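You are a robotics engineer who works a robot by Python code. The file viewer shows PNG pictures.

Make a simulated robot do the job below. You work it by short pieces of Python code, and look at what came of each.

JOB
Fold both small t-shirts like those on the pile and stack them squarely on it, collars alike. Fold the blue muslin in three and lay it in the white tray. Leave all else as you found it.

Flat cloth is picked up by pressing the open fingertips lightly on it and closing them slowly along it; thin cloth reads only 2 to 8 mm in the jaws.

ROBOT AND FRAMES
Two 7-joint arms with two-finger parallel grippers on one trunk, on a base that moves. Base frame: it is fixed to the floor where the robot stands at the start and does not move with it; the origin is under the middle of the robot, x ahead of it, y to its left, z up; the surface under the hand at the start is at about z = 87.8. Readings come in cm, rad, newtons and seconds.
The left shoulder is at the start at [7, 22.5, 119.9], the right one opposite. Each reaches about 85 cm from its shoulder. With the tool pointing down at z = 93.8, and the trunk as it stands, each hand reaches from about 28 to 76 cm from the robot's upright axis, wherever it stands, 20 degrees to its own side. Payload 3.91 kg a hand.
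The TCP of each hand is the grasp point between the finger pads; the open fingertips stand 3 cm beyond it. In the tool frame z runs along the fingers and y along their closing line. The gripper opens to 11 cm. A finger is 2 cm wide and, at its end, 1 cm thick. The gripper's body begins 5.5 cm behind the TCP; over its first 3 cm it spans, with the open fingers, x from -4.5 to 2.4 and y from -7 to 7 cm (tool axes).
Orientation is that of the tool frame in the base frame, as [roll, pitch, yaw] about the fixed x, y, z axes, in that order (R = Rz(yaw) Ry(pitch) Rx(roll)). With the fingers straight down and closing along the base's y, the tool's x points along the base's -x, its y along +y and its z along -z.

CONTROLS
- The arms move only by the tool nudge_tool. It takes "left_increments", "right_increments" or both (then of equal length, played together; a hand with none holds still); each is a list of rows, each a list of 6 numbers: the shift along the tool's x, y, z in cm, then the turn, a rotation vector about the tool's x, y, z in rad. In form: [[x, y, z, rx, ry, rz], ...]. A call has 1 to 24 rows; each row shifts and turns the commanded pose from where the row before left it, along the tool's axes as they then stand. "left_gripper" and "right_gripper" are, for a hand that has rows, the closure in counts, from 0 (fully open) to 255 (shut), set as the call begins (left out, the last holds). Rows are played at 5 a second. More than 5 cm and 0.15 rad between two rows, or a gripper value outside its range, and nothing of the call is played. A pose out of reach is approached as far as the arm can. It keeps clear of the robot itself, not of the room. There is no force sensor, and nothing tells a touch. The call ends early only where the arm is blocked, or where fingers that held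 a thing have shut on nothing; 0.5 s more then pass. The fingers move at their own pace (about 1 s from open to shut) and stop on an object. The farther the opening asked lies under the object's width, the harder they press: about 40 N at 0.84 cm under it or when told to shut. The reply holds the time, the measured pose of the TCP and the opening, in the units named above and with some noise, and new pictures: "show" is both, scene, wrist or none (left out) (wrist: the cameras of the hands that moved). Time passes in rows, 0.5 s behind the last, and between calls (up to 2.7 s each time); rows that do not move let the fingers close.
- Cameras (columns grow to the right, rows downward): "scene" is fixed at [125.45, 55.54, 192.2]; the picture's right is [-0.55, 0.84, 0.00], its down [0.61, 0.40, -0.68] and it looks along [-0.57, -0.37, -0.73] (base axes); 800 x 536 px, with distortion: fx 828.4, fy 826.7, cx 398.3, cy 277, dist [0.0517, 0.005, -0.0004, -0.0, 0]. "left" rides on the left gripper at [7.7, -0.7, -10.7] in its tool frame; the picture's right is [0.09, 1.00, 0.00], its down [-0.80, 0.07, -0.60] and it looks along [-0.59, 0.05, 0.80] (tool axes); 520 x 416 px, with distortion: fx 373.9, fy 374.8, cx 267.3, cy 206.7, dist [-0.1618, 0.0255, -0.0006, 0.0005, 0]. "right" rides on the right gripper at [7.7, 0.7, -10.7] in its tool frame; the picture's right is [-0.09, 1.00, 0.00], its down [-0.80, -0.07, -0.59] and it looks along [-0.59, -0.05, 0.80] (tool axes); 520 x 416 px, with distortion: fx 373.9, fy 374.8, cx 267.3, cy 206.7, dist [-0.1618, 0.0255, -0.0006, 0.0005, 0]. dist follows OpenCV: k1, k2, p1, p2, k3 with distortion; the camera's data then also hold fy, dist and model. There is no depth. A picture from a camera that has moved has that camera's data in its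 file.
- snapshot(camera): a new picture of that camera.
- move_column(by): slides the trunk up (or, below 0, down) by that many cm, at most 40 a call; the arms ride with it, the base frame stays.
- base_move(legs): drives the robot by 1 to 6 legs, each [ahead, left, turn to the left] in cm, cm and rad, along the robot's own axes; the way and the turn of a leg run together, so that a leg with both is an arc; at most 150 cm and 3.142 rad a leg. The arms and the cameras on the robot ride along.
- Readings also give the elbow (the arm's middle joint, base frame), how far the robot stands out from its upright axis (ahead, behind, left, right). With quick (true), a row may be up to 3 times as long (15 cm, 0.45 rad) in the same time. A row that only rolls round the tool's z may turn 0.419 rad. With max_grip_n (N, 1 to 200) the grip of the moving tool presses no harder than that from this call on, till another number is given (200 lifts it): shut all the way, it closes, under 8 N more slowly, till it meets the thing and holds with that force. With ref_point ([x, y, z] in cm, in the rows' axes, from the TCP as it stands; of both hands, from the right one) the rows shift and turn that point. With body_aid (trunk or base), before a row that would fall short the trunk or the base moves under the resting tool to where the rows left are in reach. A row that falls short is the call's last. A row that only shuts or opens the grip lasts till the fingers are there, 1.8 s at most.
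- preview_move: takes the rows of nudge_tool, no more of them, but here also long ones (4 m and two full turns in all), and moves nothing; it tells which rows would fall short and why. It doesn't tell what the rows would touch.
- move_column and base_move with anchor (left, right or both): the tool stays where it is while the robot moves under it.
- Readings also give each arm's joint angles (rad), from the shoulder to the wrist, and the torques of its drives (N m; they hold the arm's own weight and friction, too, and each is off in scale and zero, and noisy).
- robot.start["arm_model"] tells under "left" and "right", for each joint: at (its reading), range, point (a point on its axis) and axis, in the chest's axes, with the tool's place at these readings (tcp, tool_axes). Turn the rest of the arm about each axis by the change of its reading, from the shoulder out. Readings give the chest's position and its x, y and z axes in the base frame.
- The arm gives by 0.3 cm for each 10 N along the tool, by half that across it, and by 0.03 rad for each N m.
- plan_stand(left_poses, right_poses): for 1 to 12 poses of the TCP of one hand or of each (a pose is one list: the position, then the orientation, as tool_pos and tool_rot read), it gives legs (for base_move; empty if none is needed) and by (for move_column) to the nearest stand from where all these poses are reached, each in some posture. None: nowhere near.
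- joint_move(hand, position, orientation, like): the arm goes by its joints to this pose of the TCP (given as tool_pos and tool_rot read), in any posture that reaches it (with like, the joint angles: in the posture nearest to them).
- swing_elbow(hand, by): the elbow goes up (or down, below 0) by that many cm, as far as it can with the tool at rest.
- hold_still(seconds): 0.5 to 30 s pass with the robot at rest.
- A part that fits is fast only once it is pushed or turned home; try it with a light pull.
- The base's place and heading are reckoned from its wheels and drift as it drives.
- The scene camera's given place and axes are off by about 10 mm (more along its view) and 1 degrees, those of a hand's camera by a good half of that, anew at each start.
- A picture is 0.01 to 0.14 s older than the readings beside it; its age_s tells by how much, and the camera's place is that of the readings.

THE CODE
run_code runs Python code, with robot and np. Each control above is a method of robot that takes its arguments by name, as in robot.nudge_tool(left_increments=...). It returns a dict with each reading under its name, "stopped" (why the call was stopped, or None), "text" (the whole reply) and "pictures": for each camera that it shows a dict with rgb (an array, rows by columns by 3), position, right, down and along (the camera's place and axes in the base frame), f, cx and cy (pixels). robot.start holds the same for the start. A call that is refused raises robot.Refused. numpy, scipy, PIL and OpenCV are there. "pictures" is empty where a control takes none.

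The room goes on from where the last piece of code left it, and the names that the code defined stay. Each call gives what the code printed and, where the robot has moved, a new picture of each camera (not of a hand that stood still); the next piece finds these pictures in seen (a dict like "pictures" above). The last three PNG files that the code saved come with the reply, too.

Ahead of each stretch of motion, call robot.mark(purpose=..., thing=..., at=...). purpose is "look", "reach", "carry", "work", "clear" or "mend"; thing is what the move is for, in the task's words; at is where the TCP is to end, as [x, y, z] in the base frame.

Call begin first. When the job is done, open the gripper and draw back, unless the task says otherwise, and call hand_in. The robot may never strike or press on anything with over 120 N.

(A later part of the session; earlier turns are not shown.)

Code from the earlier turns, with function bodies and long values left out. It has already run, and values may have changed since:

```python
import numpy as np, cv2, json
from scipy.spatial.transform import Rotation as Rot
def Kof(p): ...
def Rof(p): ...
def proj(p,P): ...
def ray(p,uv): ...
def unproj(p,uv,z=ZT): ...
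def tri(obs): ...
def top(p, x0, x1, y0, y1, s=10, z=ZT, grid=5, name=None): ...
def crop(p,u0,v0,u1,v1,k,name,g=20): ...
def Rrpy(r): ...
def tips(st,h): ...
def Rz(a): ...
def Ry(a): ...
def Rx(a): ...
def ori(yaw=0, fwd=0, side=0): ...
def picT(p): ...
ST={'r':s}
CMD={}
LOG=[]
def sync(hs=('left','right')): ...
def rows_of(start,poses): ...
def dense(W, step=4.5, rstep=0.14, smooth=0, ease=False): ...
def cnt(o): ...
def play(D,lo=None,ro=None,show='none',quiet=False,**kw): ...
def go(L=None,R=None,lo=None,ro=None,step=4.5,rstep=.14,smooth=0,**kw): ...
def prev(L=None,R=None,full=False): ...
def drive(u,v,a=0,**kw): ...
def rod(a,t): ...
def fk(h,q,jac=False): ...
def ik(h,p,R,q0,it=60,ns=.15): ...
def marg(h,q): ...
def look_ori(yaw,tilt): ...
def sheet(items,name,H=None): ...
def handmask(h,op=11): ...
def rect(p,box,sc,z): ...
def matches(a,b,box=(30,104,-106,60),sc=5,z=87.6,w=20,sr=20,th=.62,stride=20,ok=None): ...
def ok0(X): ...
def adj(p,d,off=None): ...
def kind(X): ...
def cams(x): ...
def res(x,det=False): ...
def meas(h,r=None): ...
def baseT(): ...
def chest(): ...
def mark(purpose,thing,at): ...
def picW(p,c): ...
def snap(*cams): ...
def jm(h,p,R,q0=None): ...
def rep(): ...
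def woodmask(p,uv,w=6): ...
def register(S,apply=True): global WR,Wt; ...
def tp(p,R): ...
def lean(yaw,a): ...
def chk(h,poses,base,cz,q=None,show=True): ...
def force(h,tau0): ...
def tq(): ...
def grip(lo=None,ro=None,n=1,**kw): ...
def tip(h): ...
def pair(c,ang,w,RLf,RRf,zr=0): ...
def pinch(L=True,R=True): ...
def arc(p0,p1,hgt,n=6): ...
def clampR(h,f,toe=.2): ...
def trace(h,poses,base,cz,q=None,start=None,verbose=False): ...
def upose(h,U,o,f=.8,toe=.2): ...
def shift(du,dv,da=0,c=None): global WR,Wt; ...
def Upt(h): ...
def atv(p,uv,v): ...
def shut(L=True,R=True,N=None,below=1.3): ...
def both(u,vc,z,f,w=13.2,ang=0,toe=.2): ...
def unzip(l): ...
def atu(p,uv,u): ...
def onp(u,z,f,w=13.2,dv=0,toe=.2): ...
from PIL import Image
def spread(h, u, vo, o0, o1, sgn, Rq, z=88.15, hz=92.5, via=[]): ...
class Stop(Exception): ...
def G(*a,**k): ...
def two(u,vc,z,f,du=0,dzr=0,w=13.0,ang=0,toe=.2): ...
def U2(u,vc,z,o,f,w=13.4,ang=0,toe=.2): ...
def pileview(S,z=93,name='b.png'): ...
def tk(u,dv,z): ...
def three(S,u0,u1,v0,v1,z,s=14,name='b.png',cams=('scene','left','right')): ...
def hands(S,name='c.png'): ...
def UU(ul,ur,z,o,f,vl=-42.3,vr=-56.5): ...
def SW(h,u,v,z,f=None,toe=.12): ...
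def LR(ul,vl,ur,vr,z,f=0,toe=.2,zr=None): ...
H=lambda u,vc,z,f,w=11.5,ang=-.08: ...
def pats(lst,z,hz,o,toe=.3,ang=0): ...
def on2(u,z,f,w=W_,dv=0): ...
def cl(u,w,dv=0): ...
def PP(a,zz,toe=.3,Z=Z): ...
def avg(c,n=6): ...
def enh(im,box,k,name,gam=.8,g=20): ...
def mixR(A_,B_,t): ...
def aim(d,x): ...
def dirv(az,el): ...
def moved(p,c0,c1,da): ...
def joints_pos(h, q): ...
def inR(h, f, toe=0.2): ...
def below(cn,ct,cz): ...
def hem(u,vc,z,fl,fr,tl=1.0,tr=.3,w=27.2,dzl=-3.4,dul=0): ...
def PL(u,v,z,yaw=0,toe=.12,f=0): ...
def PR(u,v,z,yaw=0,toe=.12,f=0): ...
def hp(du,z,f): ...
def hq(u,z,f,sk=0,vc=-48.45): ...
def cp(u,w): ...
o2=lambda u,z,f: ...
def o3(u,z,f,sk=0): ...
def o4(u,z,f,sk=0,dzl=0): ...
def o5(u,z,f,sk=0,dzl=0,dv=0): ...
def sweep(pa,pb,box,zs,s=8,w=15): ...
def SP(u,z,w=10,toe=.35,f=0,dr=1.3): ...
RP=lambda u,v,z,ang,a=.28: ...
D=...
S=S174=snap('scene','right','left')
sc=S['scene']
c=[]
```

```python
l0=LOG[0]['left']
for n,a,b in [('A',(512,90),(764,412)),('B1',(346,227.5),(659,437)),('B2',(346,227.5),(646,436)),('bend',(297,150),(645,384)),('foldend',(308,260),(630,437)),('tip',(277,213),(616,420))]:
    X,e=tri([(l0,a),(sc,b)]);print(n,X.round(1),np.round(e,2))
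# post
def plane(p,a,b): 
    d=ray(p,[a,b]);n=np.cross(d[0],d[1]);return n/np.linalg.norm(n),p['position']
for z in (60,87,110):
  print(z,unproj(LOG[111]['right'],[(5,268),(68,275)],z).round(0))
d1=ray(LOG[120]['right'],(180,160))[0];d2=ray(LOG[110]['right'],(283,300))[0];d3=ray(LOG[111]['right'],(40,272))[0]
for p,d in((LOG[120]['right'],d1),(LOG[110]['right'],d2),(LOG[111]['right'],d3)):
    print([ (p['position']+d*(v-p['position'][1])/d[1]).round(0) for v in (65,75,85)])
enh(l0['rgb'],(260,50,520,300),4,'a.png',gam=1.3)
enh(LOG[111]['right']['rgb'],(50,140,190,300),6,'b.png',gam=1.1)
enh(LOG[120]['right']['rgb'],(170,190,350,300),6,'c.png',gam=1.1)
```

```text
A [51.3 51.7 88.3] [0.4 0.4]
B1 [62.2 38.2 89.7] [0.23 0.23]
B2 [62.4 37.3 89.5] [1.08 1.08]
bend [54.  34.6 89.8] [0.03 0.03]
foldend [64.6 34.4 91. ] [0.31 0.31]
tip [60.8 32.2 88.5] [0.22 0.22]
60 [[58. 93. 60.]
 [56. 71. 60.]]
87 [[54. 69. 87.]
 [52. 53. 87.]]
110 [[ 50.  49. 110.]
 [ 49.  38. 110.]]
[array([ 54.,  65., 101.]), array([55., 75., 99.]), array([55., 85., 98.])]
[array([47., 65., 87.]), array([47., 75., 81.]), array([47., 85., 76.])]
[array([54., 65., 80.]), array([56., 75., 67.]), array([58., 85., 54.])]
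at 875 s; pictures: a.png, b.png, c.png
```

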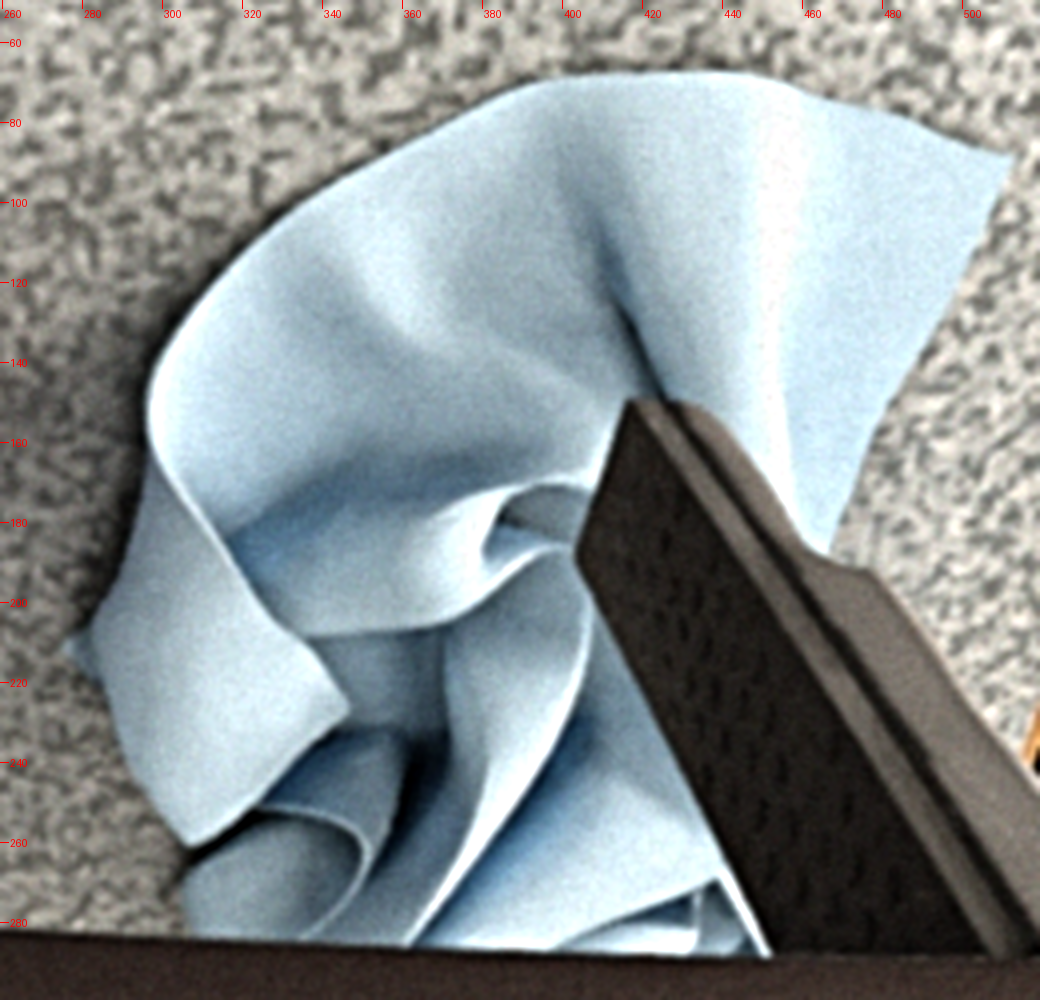

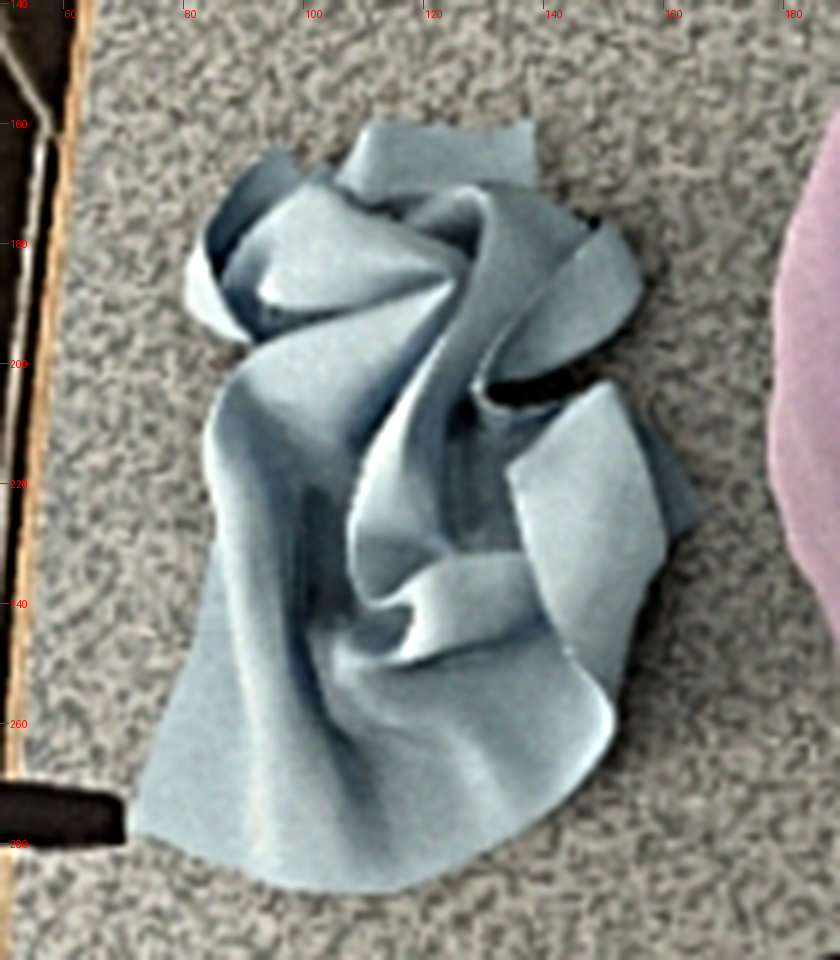

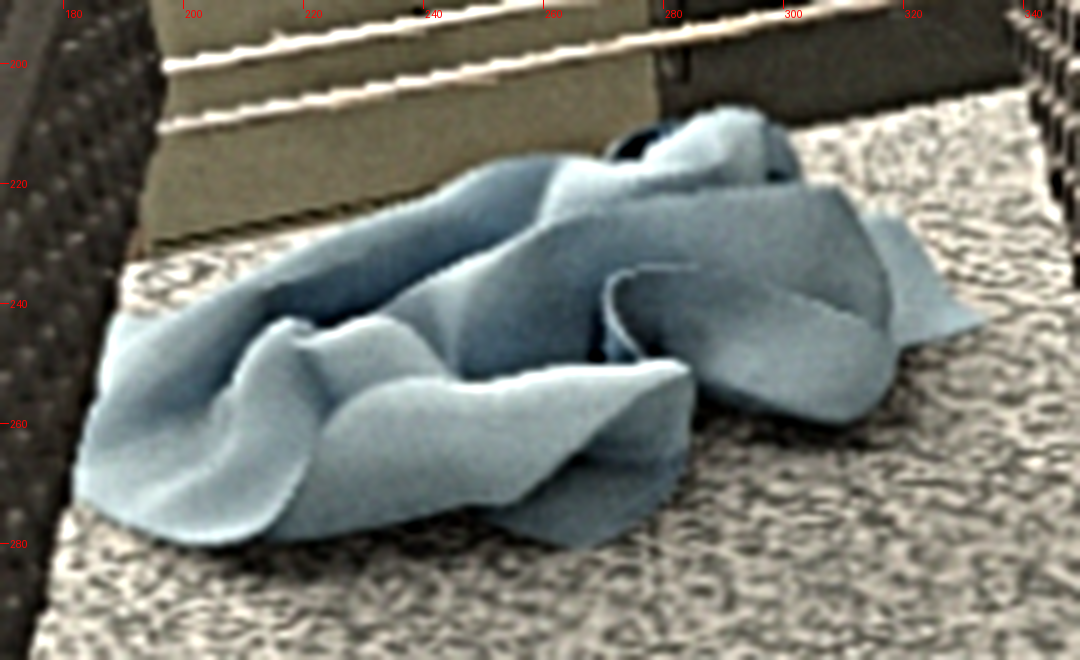

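```python
enh(LOG[111]['right']['rgb'],(0,20,130,320),3,'a.png',gam=.8)
enh(LOG[120]['right']['rgb'],(60,0,440,300),3,'b.png',gam=.9)
enh(LOG[110]['right']['rgb'],(0,230,400,320),3,'c.png',gam=.8)
```

```text
at 875 s; pictures: a.png, b.png, c.png
```

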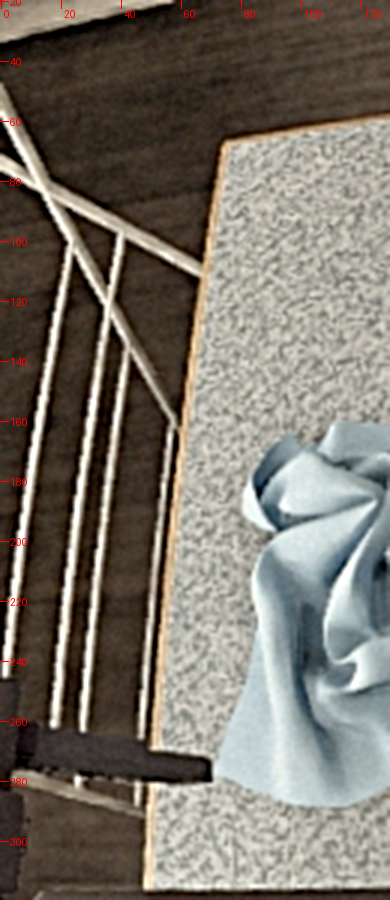

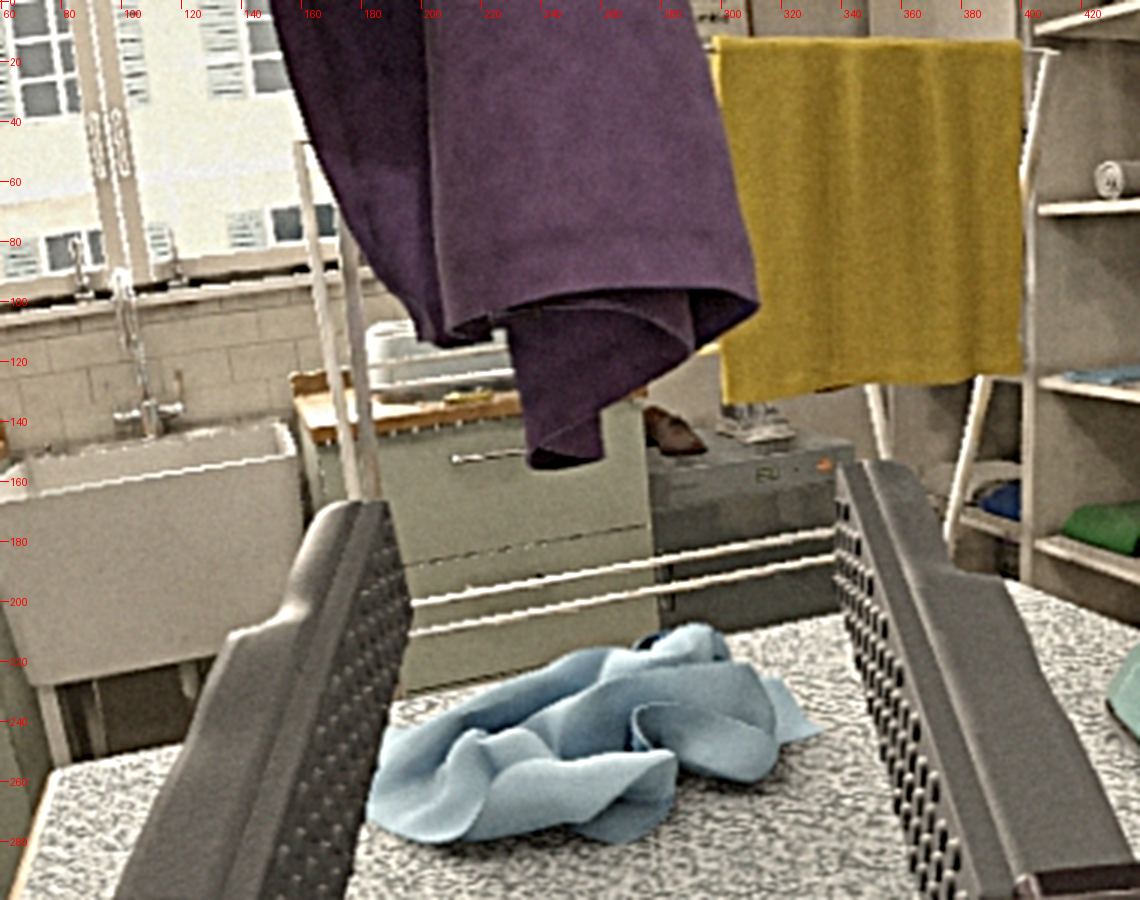

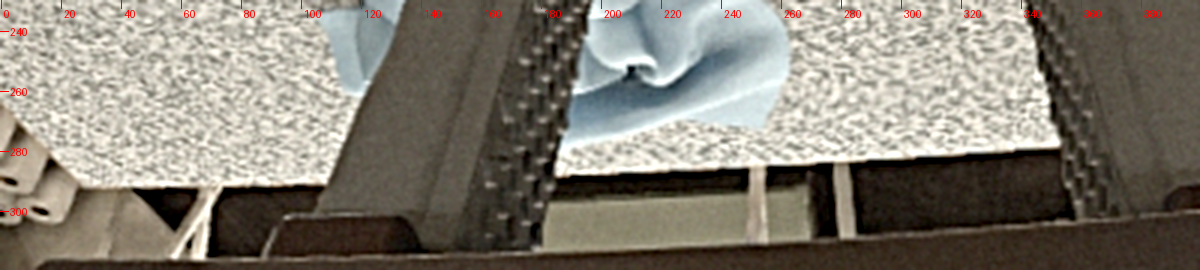

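```python
X,e=tri([(LOG[111]['right'],(14,83)),(LOG[120]['right'],(367,210))]);print(X.round(0),np.round(e,1))
print(atu(LOG[120]['right'],[(410,17),(340,100)],X[0]))
print(atu(LOG[111]['right'],[(0,50),(0,73),(66,110),(58,162)],X[0]))
print(atv(LOG[120]['right'],[(160,47)],75),atv(LOG[120]['right'],[(160,47)],85))
```

```text
[115.  91.  70.] [0.3 0.3]
[[114.84  68.99 128.57]
 [114.84 107.12 106.74]]
[[114.84  85.28  84.97]
 [114.84  92.63  75.77]
 [114.84  84.43  50.57]
 [114.84 113.9   10.09]]
[[ 53.79  75.   124.55]] [[ 54.46  85.   125.7 ]]
at 875 s; pictures: none, as the robot has not moved
```

```python
mark('reach','blue muslin (two near corners)',(51,51,103))
drive(5,23,.25)
RA=Rz(-.27)@clampR('left',0,.1)
RB=Rz(1.98)@clampR('right',0,0)
PA_=[tp((47,50,106),RA),tp((50.5,51,101),RA)]
PB_=[tp((54,24,103),mixR(CMD['right'][1],RB,.6)),tp((60,33,102),RB)]
r=prev(PA_,PB_)
trace('left',PA_+[tp((51.5,50.5,88.1),RA)],baseT(),129);trace('right',PB_+[tp((61,37.5,88.8),RB)],baseT(),129)
```

```text
left tcp [ 39.11  40.82 114.03] tip [ 39.26  40.24 111.09] err [0. 0. 0.] 0.0 open 5.0 q [ 2.26  0.82 -1.92  2.26 -1.19  0.48  1.52]
right tcp [ 48.68  10.59 102.94] tip [49.12 10.72 99.98] err [0. 0. 0.] 0.0 open 8.98 q [ 1.96  0.99 -2.    2.29 -1.31 -0.05 -0.33]
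t 880.5 base [ 5.849 20.731  0.246] chest z 128.95 stopped None
every row is in reach
left 0.28(j5) 0.33(j5) 0.43(j3)
right 0.28(j5) 0.32(j5) 0.18(j2)
at 880 s; pictures: scene, right, left
```

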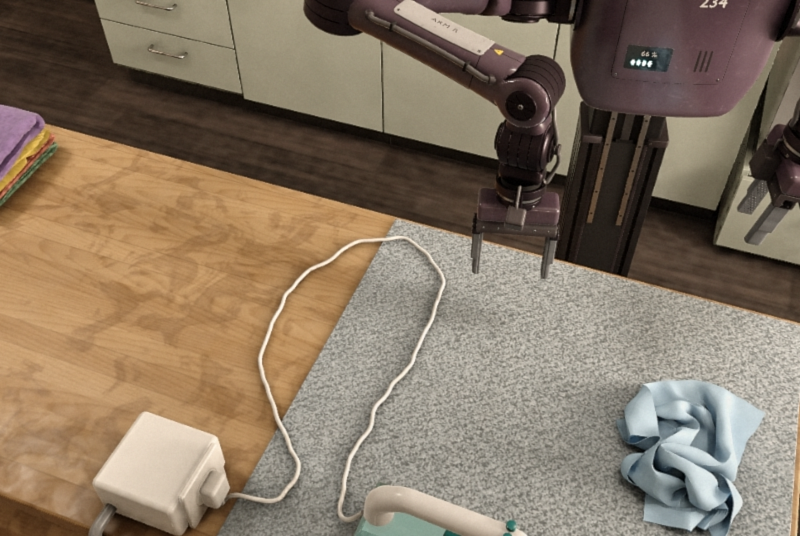

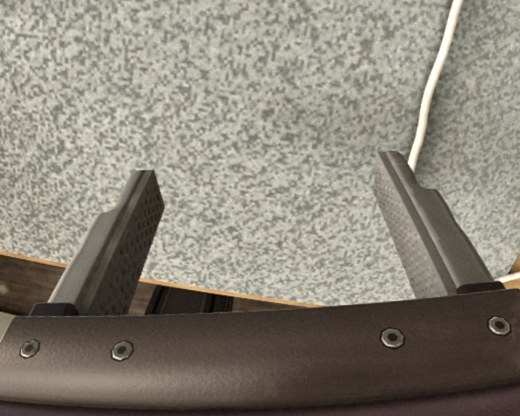

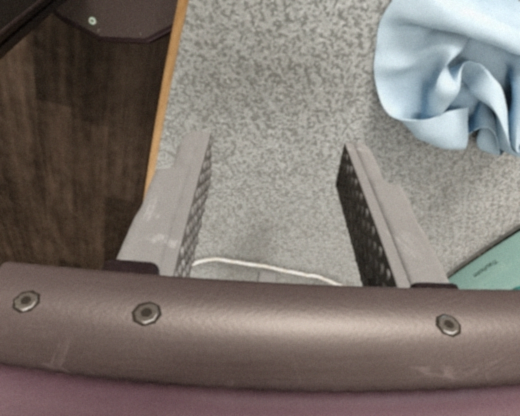

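```python
S=S175=snap('scene','left','right');register(S)
G(PA_,PB_,3.2,4.5,step=4,smooth=1,max_grip_n=200);rep()
S=S176=snap('scene','left','right');register(S,apply=False)
hands(S)
three(S,44,76,26,58,88.6,s=16)
```

```text
register: n 32 of 33 at [43. 22.] spread [ 4. 12.] shift [-0.12  0.87] turn -0.0025
left tcp [ 50.63  51.56 103.86] tip [ 50.55  51.27 100.87] err [ 0.05  0.27 -0.13] 0.005 open 3.2 q [ 2.05  0.6  -2.21  1.69 -1.12  0.42  0.55]
right tcp [ 60.    33.13 104.93] tip [ 60.    33.14 101.93] err [-0.    0.13 -0.07] 0.004 open 4.49 q [ 1.92  0.1  -2.05  1.27 -1.24  0.45 -0.57]
t 883.0 base [ 5.722 21.712  0.243] chest z 128.97 stopped None
register: n 25 of 31 at [51. 35.] spread [6. 9.] shift [-0.01 -0.02] turn -0.0003
at 883 s; pictures: scene, right, left, _left.png, _right.png, b.png
```

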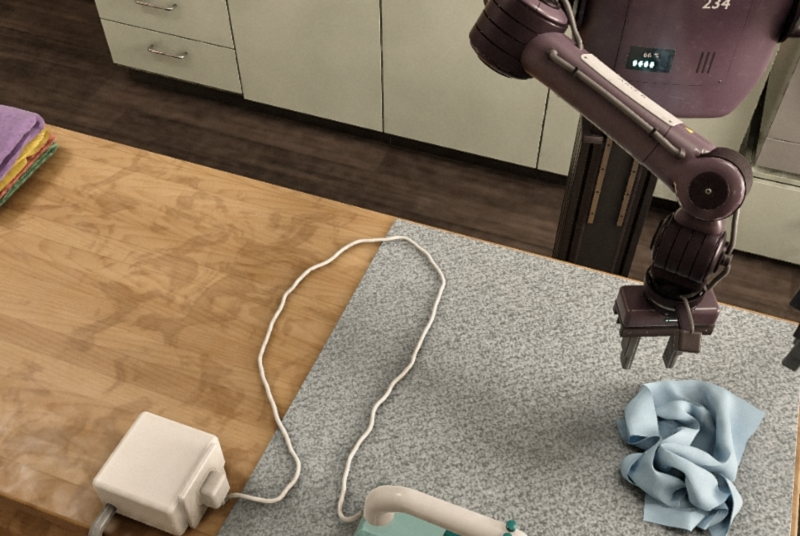

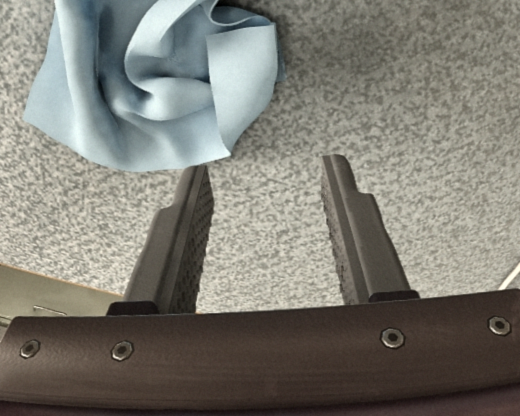

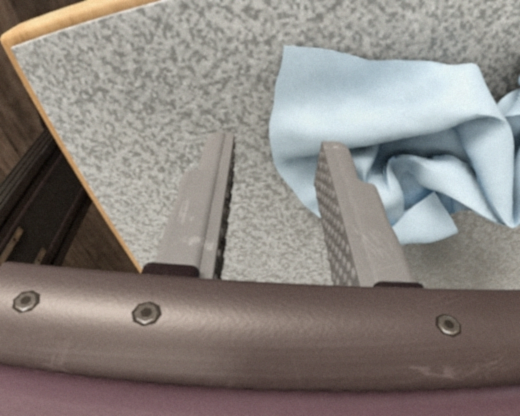

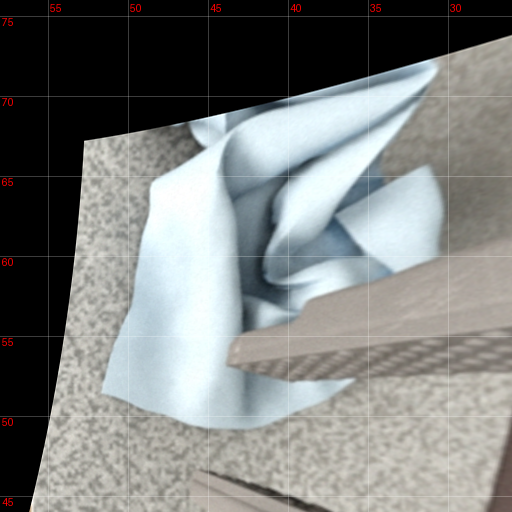

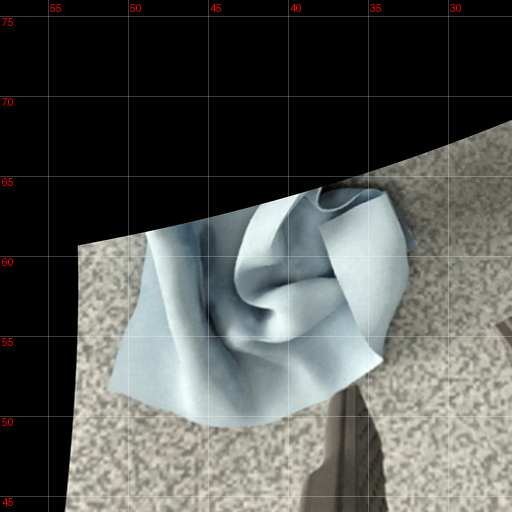

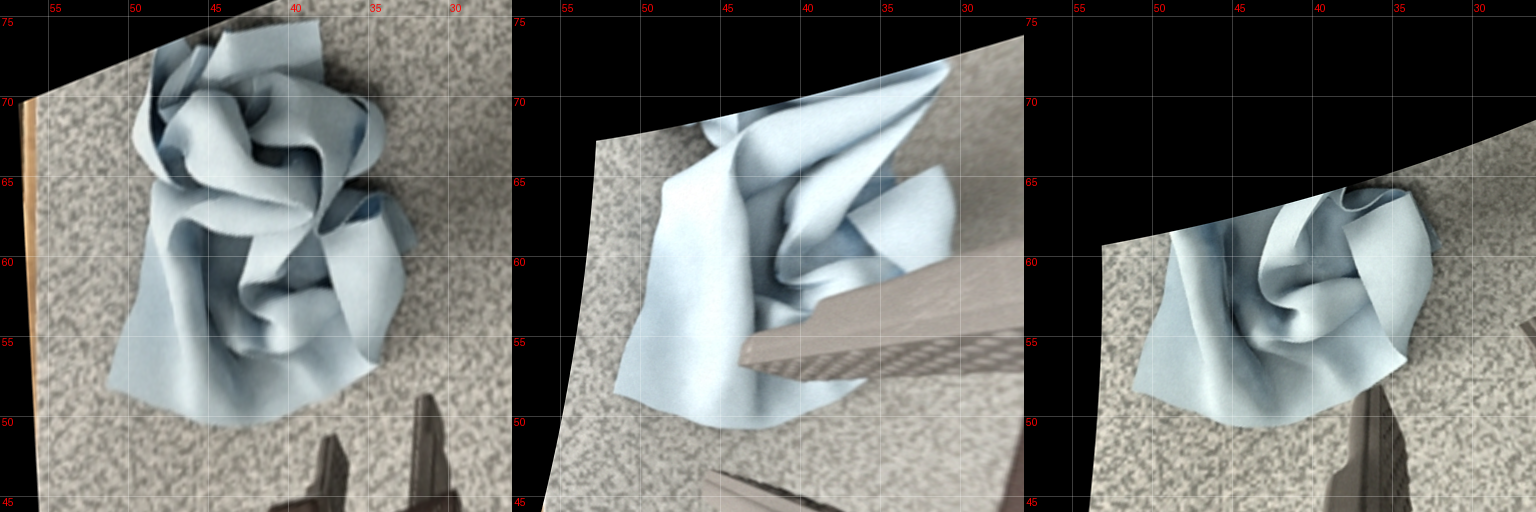

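```python
enh(avg('right'),(100,0,300,180),5,'a.png',gam=1.2)
enh(avg('left'),(260,30,520,260),4,'b.png',gam=1.3)
for n,a,b in [('A',(284,45),(24,119)),('B',(434,193),(206,35)),('foldend',(459,233),(275,24))]:
    X,e=tri([(S['left'],a),(S['right'],b)]);print(n,X.round(2),np.round(e,2))
```

```text
A [51.4  51.44 88.05] [0.08 0.08]
B [62.11 37.95 89.75] [0.01 0.01]
foldend [64.37 34.01 91.17] [0.05 0.05]
at 883 s; pictures: a.png, b.png
```

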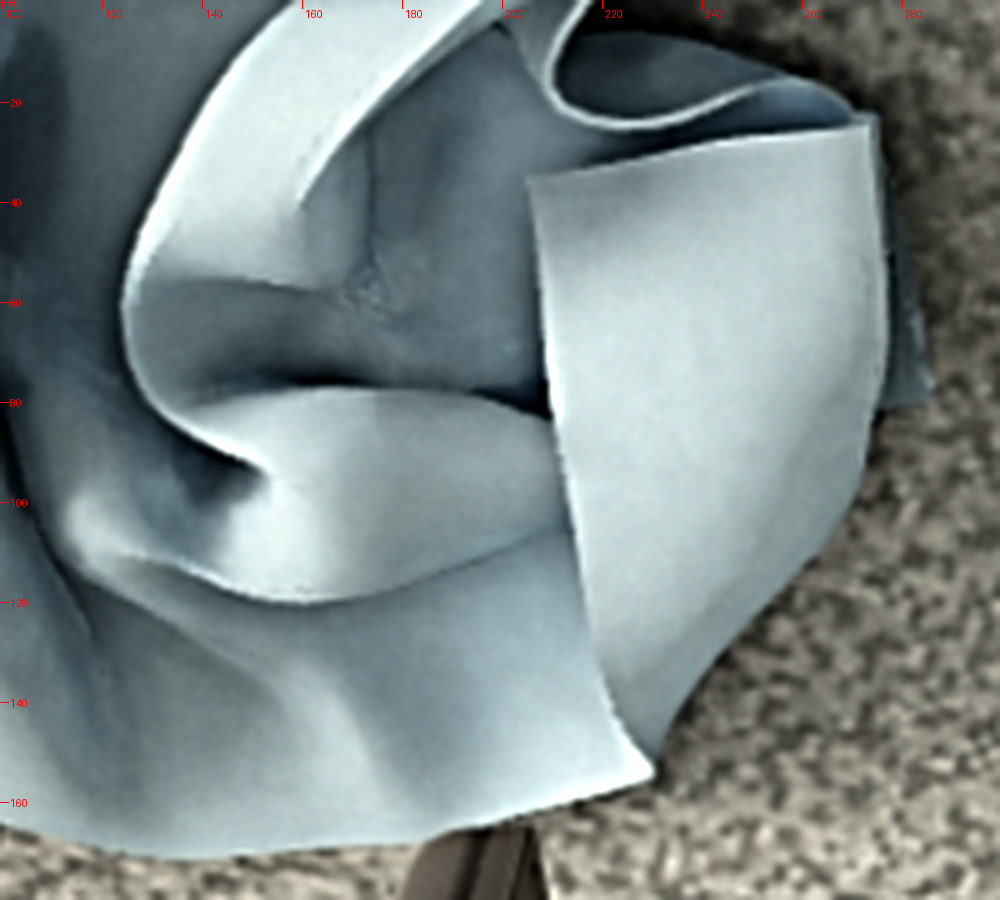

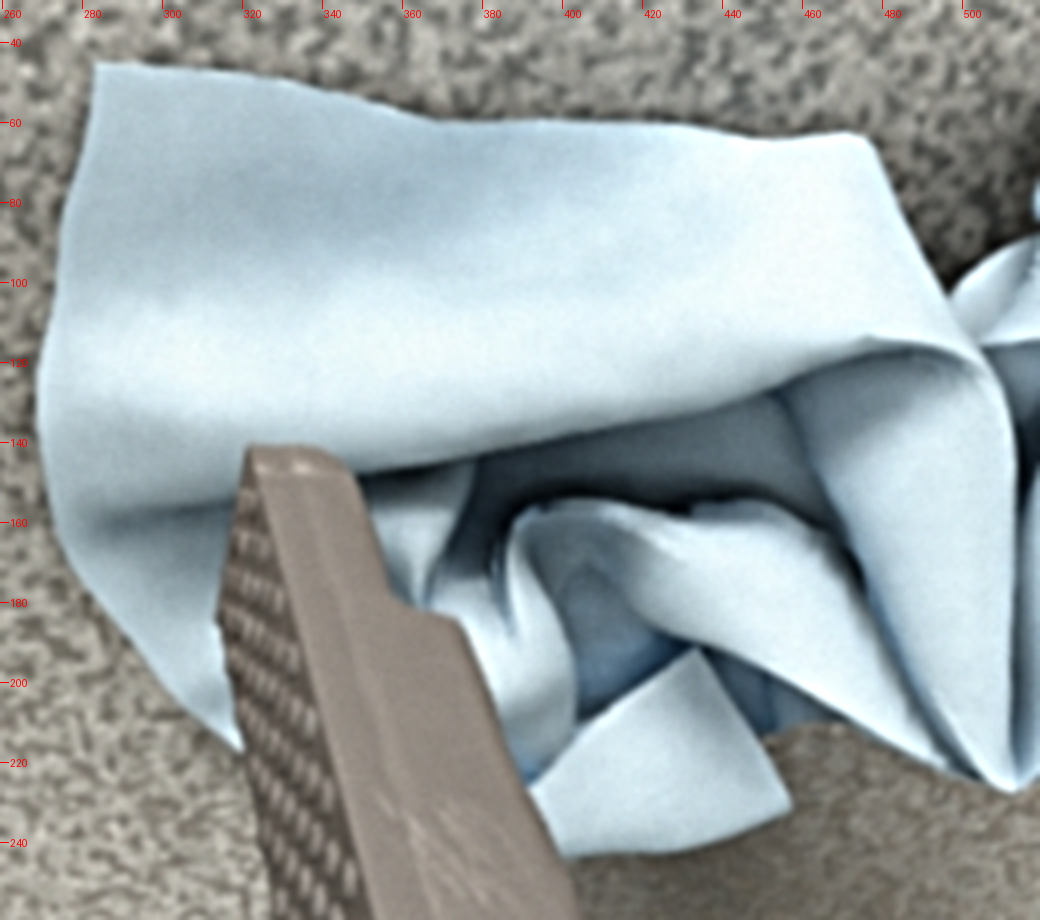

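```python
e=np.array([np.cos(.36),np.sin(.36),0]);n=np.array([-e[1],e[0],0])
def RBt(t): return Rot.from_rotvec(-e*t).as_matrix()@Rz(1.93)@clampR('right',0,0)
for t in (.3,.4,.5):
    R=RBt(t);print(t,R[:,2].round(2),R[:,1].round(2))
    trace('right',[tp((60.5,38,94),R),tp((61.2,36.8,89.2),R)],baseT(),129)
    prev(None,[tp((60.5,38,94),R),tp((61.2,36.8,89.2),R)])
```

```text
0.3 [ 0.1  -0.28 -0.96] [ 0.34 -0.89  0.3 ]
right X12(j2) X11(j2)
right hand would fall short: row 1, 2 (row 1: the arm would meet the robot's body; short by 2.1 cm and 0.07 rad; the last pose is in reach with the trunk moved by -5.0 cm; with body_aid the robot looks for a place from which the rows are in reach)
0.4 [ 0.14 -0.36 -0.92] [ 0.32 -0.86  0.39]
right X17(j2) X20(j2)
right hand would fall short: row 1, 2 (row 1: the arm can't take that pose from this posture; short by 3.4 cm and 0.14 rad; the last pose is in reach with the trunk moved by -5.0 cm; with body_aid the robot looks for a place from which the rows are in reach)
0.5 [ 0.17 -0.45 -0.88] [ 0.31 -0.82  0.48]
right X29(j2) X33(j2)
right hand would fall short: row 1, 2 (row 1: joint 2 at its end (1 is at the shoulder); short by 4.4 cm and 0.209 rad; no clear posture reaches the last pose from here; it does with the base 7.1 cm ahead and 7.1 to the left; it does with the tool turned by [0.244, -0.017, 0.087] rad about the base axes; with body_aid the robot looks for a place from which the rows are in reach)
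at 883 s; pictures: scene
```

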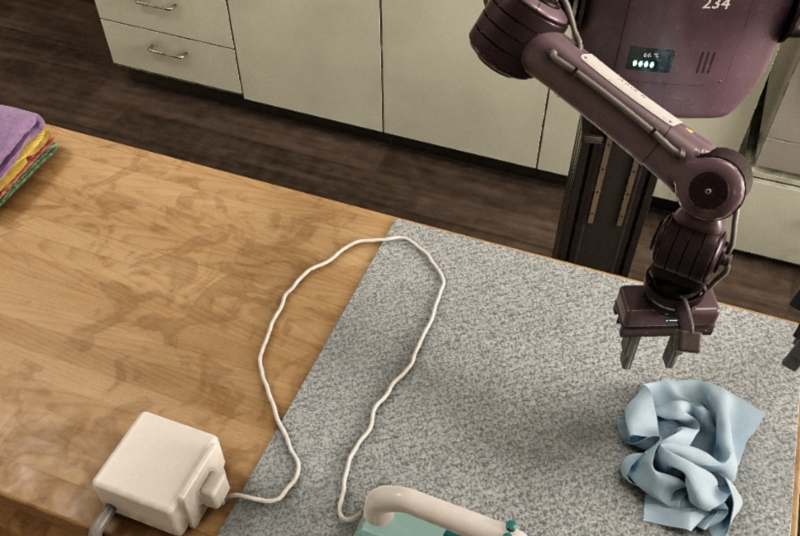

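```python
def RBt(t,a=0): return Rot.from_rotvec(-e*t).as_matrix()@Rz(1.93)@Rz(-1.57)@Ry(-a)@Rz(1.57)@clampR('right',0,0)
for base in [(7.5,29,.28),(7.5,32,.25),(7.5,29,.4),(7.5,35,.2)]:
  for t,a in ((.45,0),(.45,.15)):
    R=RBt(t,a);print(base,t,a,R[:,2].round(2),end=' ')
    trace('right',[tp((60.5,38,94),R),tp((61.2,36.8,89.2),R)],base,129)
  trace('left',[tp((51.5,50.5,88.1),RA)],base,129)
```

```text
(7.5, 29, 0.28) 0.45 0 [ 0.15 -0.41 -0.9 ] right 0.11(j2) 0.13(j2)
(7.5, 29, 0.28) 0.45 0.15 [ 0.29 -0.35 -0.89] right 0.15(j5) 0.18(j5)
left 0.44(j5)
(7.5, 32, 0.25) 0.45 0 [ 0.15 -0.41 -0.9 ] right 0.13(j5) 0.16(j5)
(7.5, 32, 0.25) 0.45 0.15 [ 0.29 -0.35 -0.89] right 0.17(j5) 0.20(j5)
left 0.44(j5)
(7.5, 29, 0.4) 0.45 0 [ 0.15 -0.41 -0.9 ] right 0.15(j5) 0.16(j3)
(7.5, 29, 0.4) 0.45 0.15 [ 0.29 -0.35 -0.89] right 0.18(j5) 0.21(j5)
left 0.44(j5)
(7.5, 35, 0.2) 0.45 0 [ 0.15 -0.41 -0.9 ] right 0.15(j5) 0.17(j5)
(7.5, 35, 0.2) 0.45 0.15 [ 0.29 -0.35 -0.89] right 0.19(j5) 0.21(j5)
left 0.44(j5)
at 883 s; pictures: none, as the robot has not moved
```

```python
mark('reach','blue muslin (flap corner)',(60,38.5,95))
G([tp((41,47,103),RA)],None,step=4)
drive(7,30,.33)
S=snap('left','right');register(S)
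RB=RBt(.45,.1)
E=np.array([62.11,37.95,89.75])-1.35*e
cB=E-0.55*n; cB[2]=89.35     # centre of the tips
PB_=[tp(cB-6*RB[:,2]+[0,0,1.5],RB),tp(cB-3.5*RB[:,2]+.6*n,RB)]
r=prev(None,PB_+[tp(cB,RB)])
if 'every row' in r['text']:
    G(None,PB_,None,3.2,step=3);rep()
    S=S177=snap('scene','left','right');hands(S)
    print('outer',(cB-1.6*RB[:,1]).round(2),'inner',(cB+1.6*RB[:,1]).round(2))
    print(proj(S['right'],[(62.11,37.95,89.75),(64.37,34.01,91.17)]))
```

```text
left tcp [ 39.99  59.01 105.91] tip [ 39.94  58.71 102.93] err [0. 0. 0.] 0.0 open 3.2 q [ 2.13  0.78 -2.1   2.12 -1.19  0.33  0.79]
right tcp [ 60.11  46.39 104.86] tip [ 60.1   46.37 101.86] err [0. 0. 0.] 0.0 open 4.49 q [ 1.92  0.09 -2.06  1.26 -1.24  0.46 -0.57]
t 886.4 base [ 6.749 30.41   0.329] chest z 128.96 stopped None
register: n 14 of 16 at [48. 43.] spread [6. 5.] shift [0.02 0.24] turn -0.0026
every row is in reach
left tcp [ 40.11  59.03 105.96] tip [ 40.06  58.73 102.97] err [ 0.06 -0.23  0.05] 0.005 open 3.2 q [ 2.13  0.78 -2.1   2.11 -1.19  0.33  0.78]
right tcp [59.21 39.79 95.28] tip [59.95 38.68 92.59] err [-0.02 -0.14  0.11] 0.002 open 3.2 q [ 1.82 -0.11 -2.31  1.32 -1.3   0.22 -0.28]
t 888.4 base [ 6.738 30.72   0.327] chest z 128.89 stopped None
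outer [60.53 38.31 88.65] inner [61.55 35.61 90.05]
[[264.70011509 115.26977839]
 [360.59537854  89.53473971]]
at 888 s; pictures: scene, right, left, c.png
```

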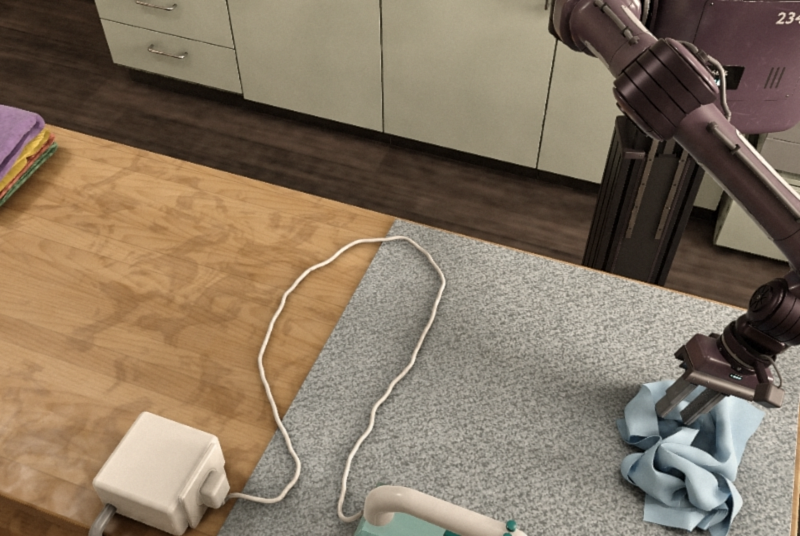

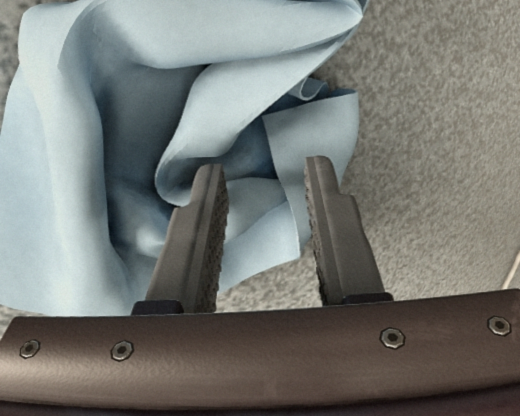

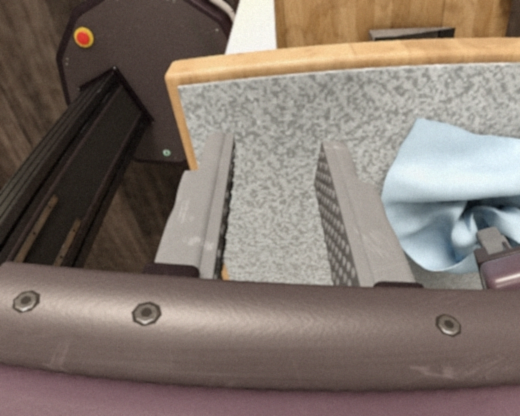

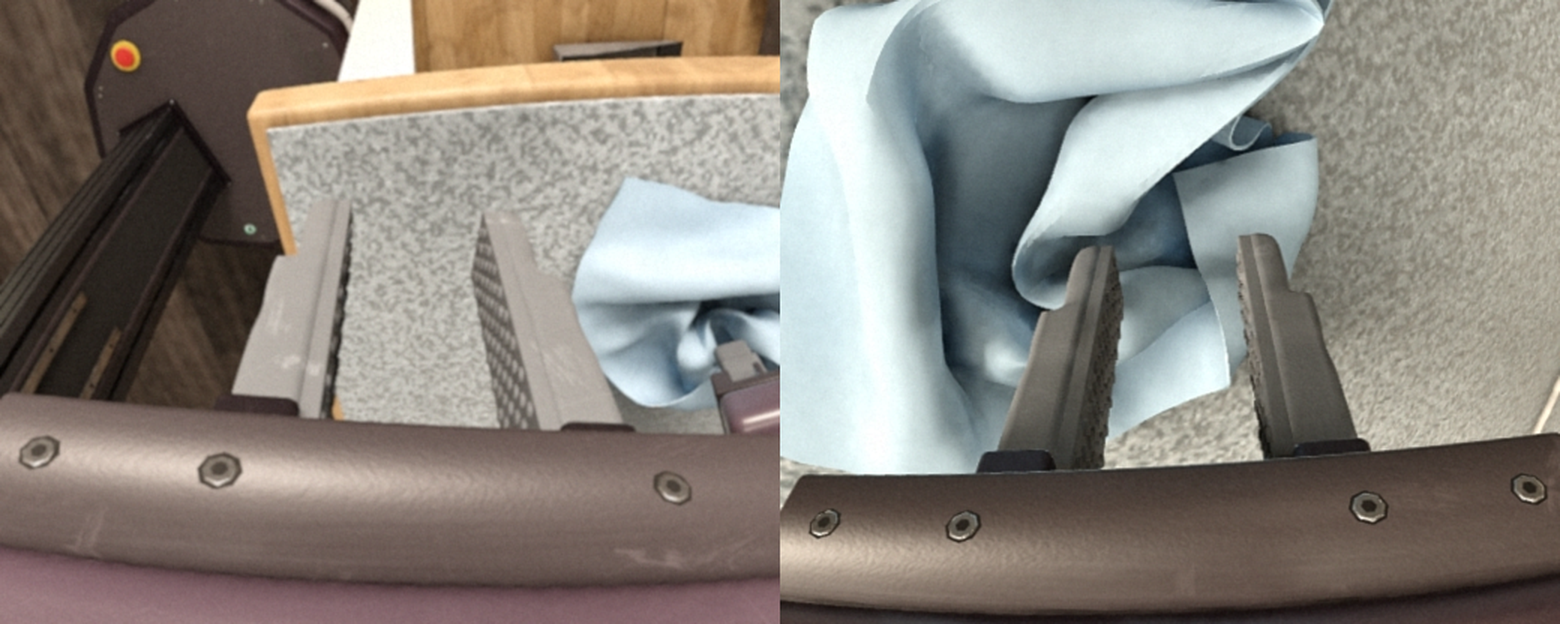

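```python
cB[2]=89.55
play({'right':[tp(cB-2*RB[:,2]+.45*n,RB),tp(cB-.7*RB[:,2]+.35*n,RB),tp(cB+.25*n,RB),tp(cB-.2*n,RB)]},quiet=True)
S=S178=snap('right');Image.fromarray(S['right']['rgb']).save('a.png')
shut(False,True,N=9)
S=S179=snap('scene','right');enh(avg('right'),(160,60,400,300),4,'b.png',gam=1.1)
```

```text
left tcp [ 40.09  59.03 105.96] tip [ 40.04  58.74 102.97] err [ 0.04 -0.23  0.05] 0.005 open 3.2 q [ 2.13  0.78 -2.1   2.12 -1.19  0.33  0.78]
right tcp [60.37 37.78 92.34] tip [61.11 36.66 89.66] err [-0.   -0.11  0.1 ] 0.004 open 0.0 q [ 1.76 -0.08 -2.36  1.3  -1.26  0.18 -0.3 ]
t 892.0 base [ 6.738 30.72   0.327] chest z 128.89 stopped None
at 892 s; pictures: scene, right, a.png, b.png
```

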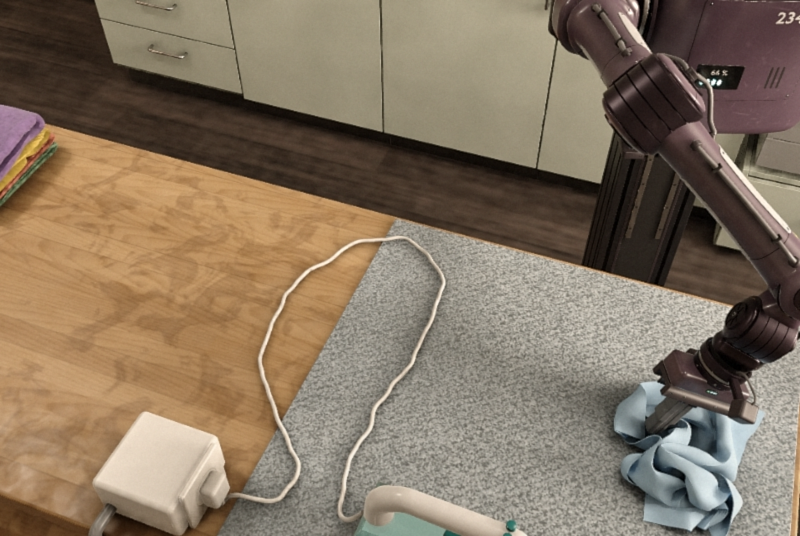

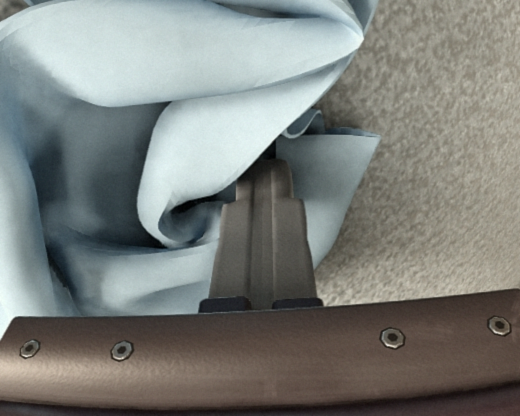

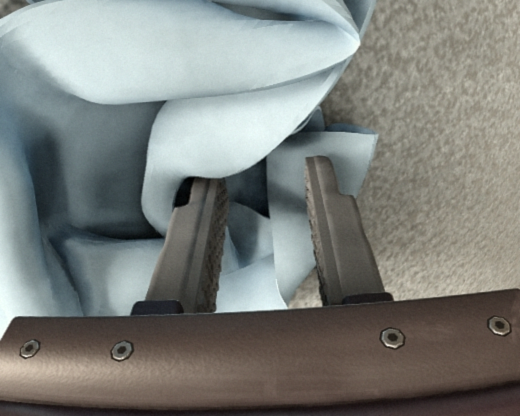

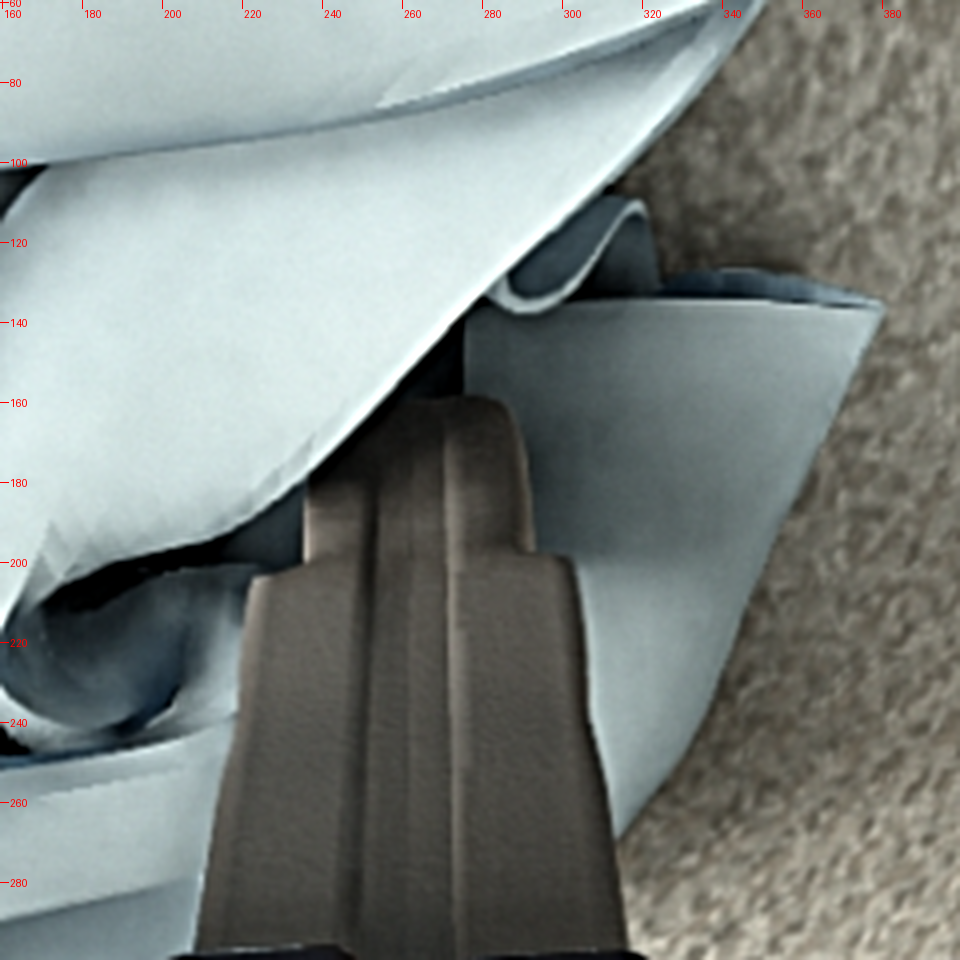

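```python
enh(avg('scene',10),(600,370,720,480),8,'a.png',gam=1.0)
for z in (88.4,89,89.6): print(z,unproj(S['right'],[(275,136),(380,136)],z).round(2), proj(S['scene'],unproj(S['right'],[(275,136),(380,136)],z)).round(1).tolist())
print(proj(S['scene'],[(62.11,37.95,89.75),(64.37,34.01,91.17)]))
```

```text
88.4 [[62.67 35.96 88.4 ]
 [63.53 29.88 88.4 ]] [[642.1, 440.1], [597.6, 431.3]]
89 [[62.79 36.31 89.  ]
 [63.62 30.48 89.  ]] [[645.3, 439.3], [602.5, 430.8]]
89.6 [[62.91 36.65 89.6 ]
 [63.7  31.08 89.6 ]] [[648.6, 438.5], [607.4, 430.4]]
[[659.35004334 436.25233688]
 [629.83100965 434.89332085]]
at 892 s; pictures: a.png
```

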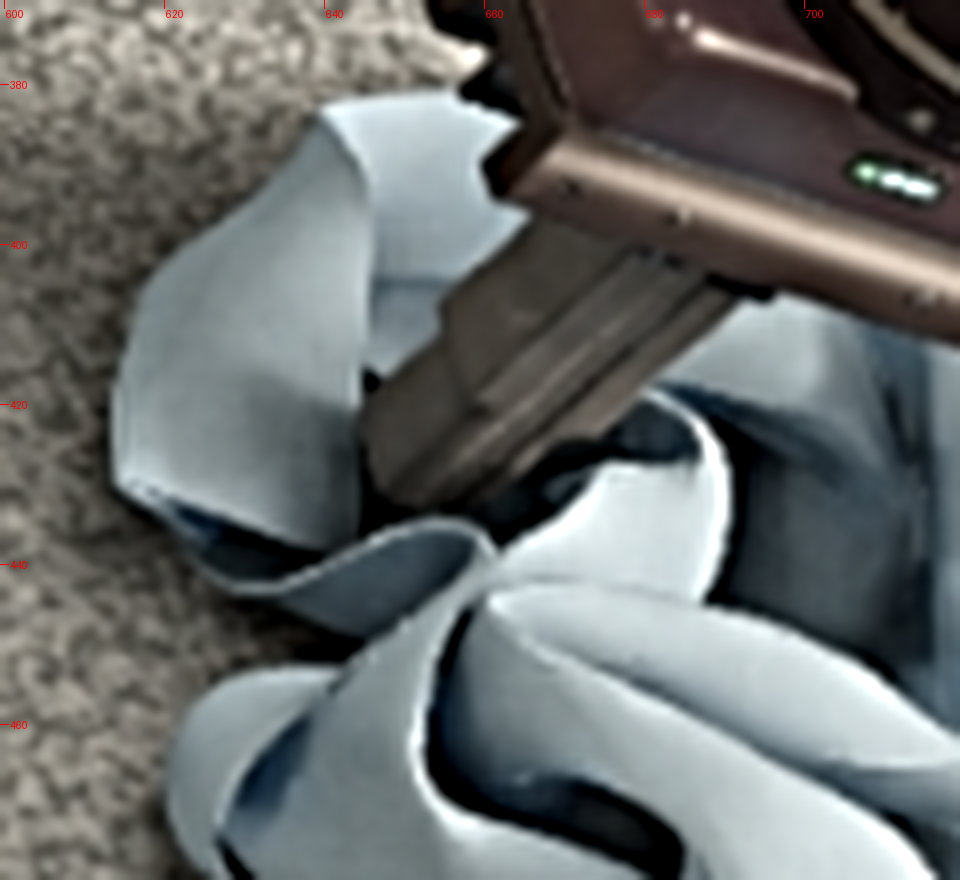

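```python
mark('mend','blue muslin (open the folded corner)',(57,26,99))
RV=Rz(1.45)@clampR('right',0,0)
R1=mixR(RB,RV,.33);R2=mixR(RB,RV,.66)
D=[tp((61.0,37.3,89.7),R1),tp((60.9,37.6,89.5),R2),tp((60.9,37.7,89.0),RV),tp((60.9,37.6,88.45),RV)]
G(None,D,step=2,rstep=.12)
D=[tp((60.9-.12*s,37.6-s,88.45),RV) for s in (1.2,2.6,4.2,6,8,10,12,13.5)]+[tp((59,23.3,90.5),RV),tp((58,23.5,94),RV),tp((57,25,98),RV)]
play({'right':D},quiet=True)
G([tp((48,52,101),RA),tp((50.3,50.6,95),RA)],[tp((56.5,26,100),RV),tp((56.5,26,100.1),RV)],3.2,3.2,step=3.5,smooth=1,max_grip_n=200)
S=S180=snap('scene','left','right');three(S,44,76,18,58,88.4,s=13);hands(S)
```

```text
at 899 s; pictures: scene, right, left, _right.png, b.png, c.png
```

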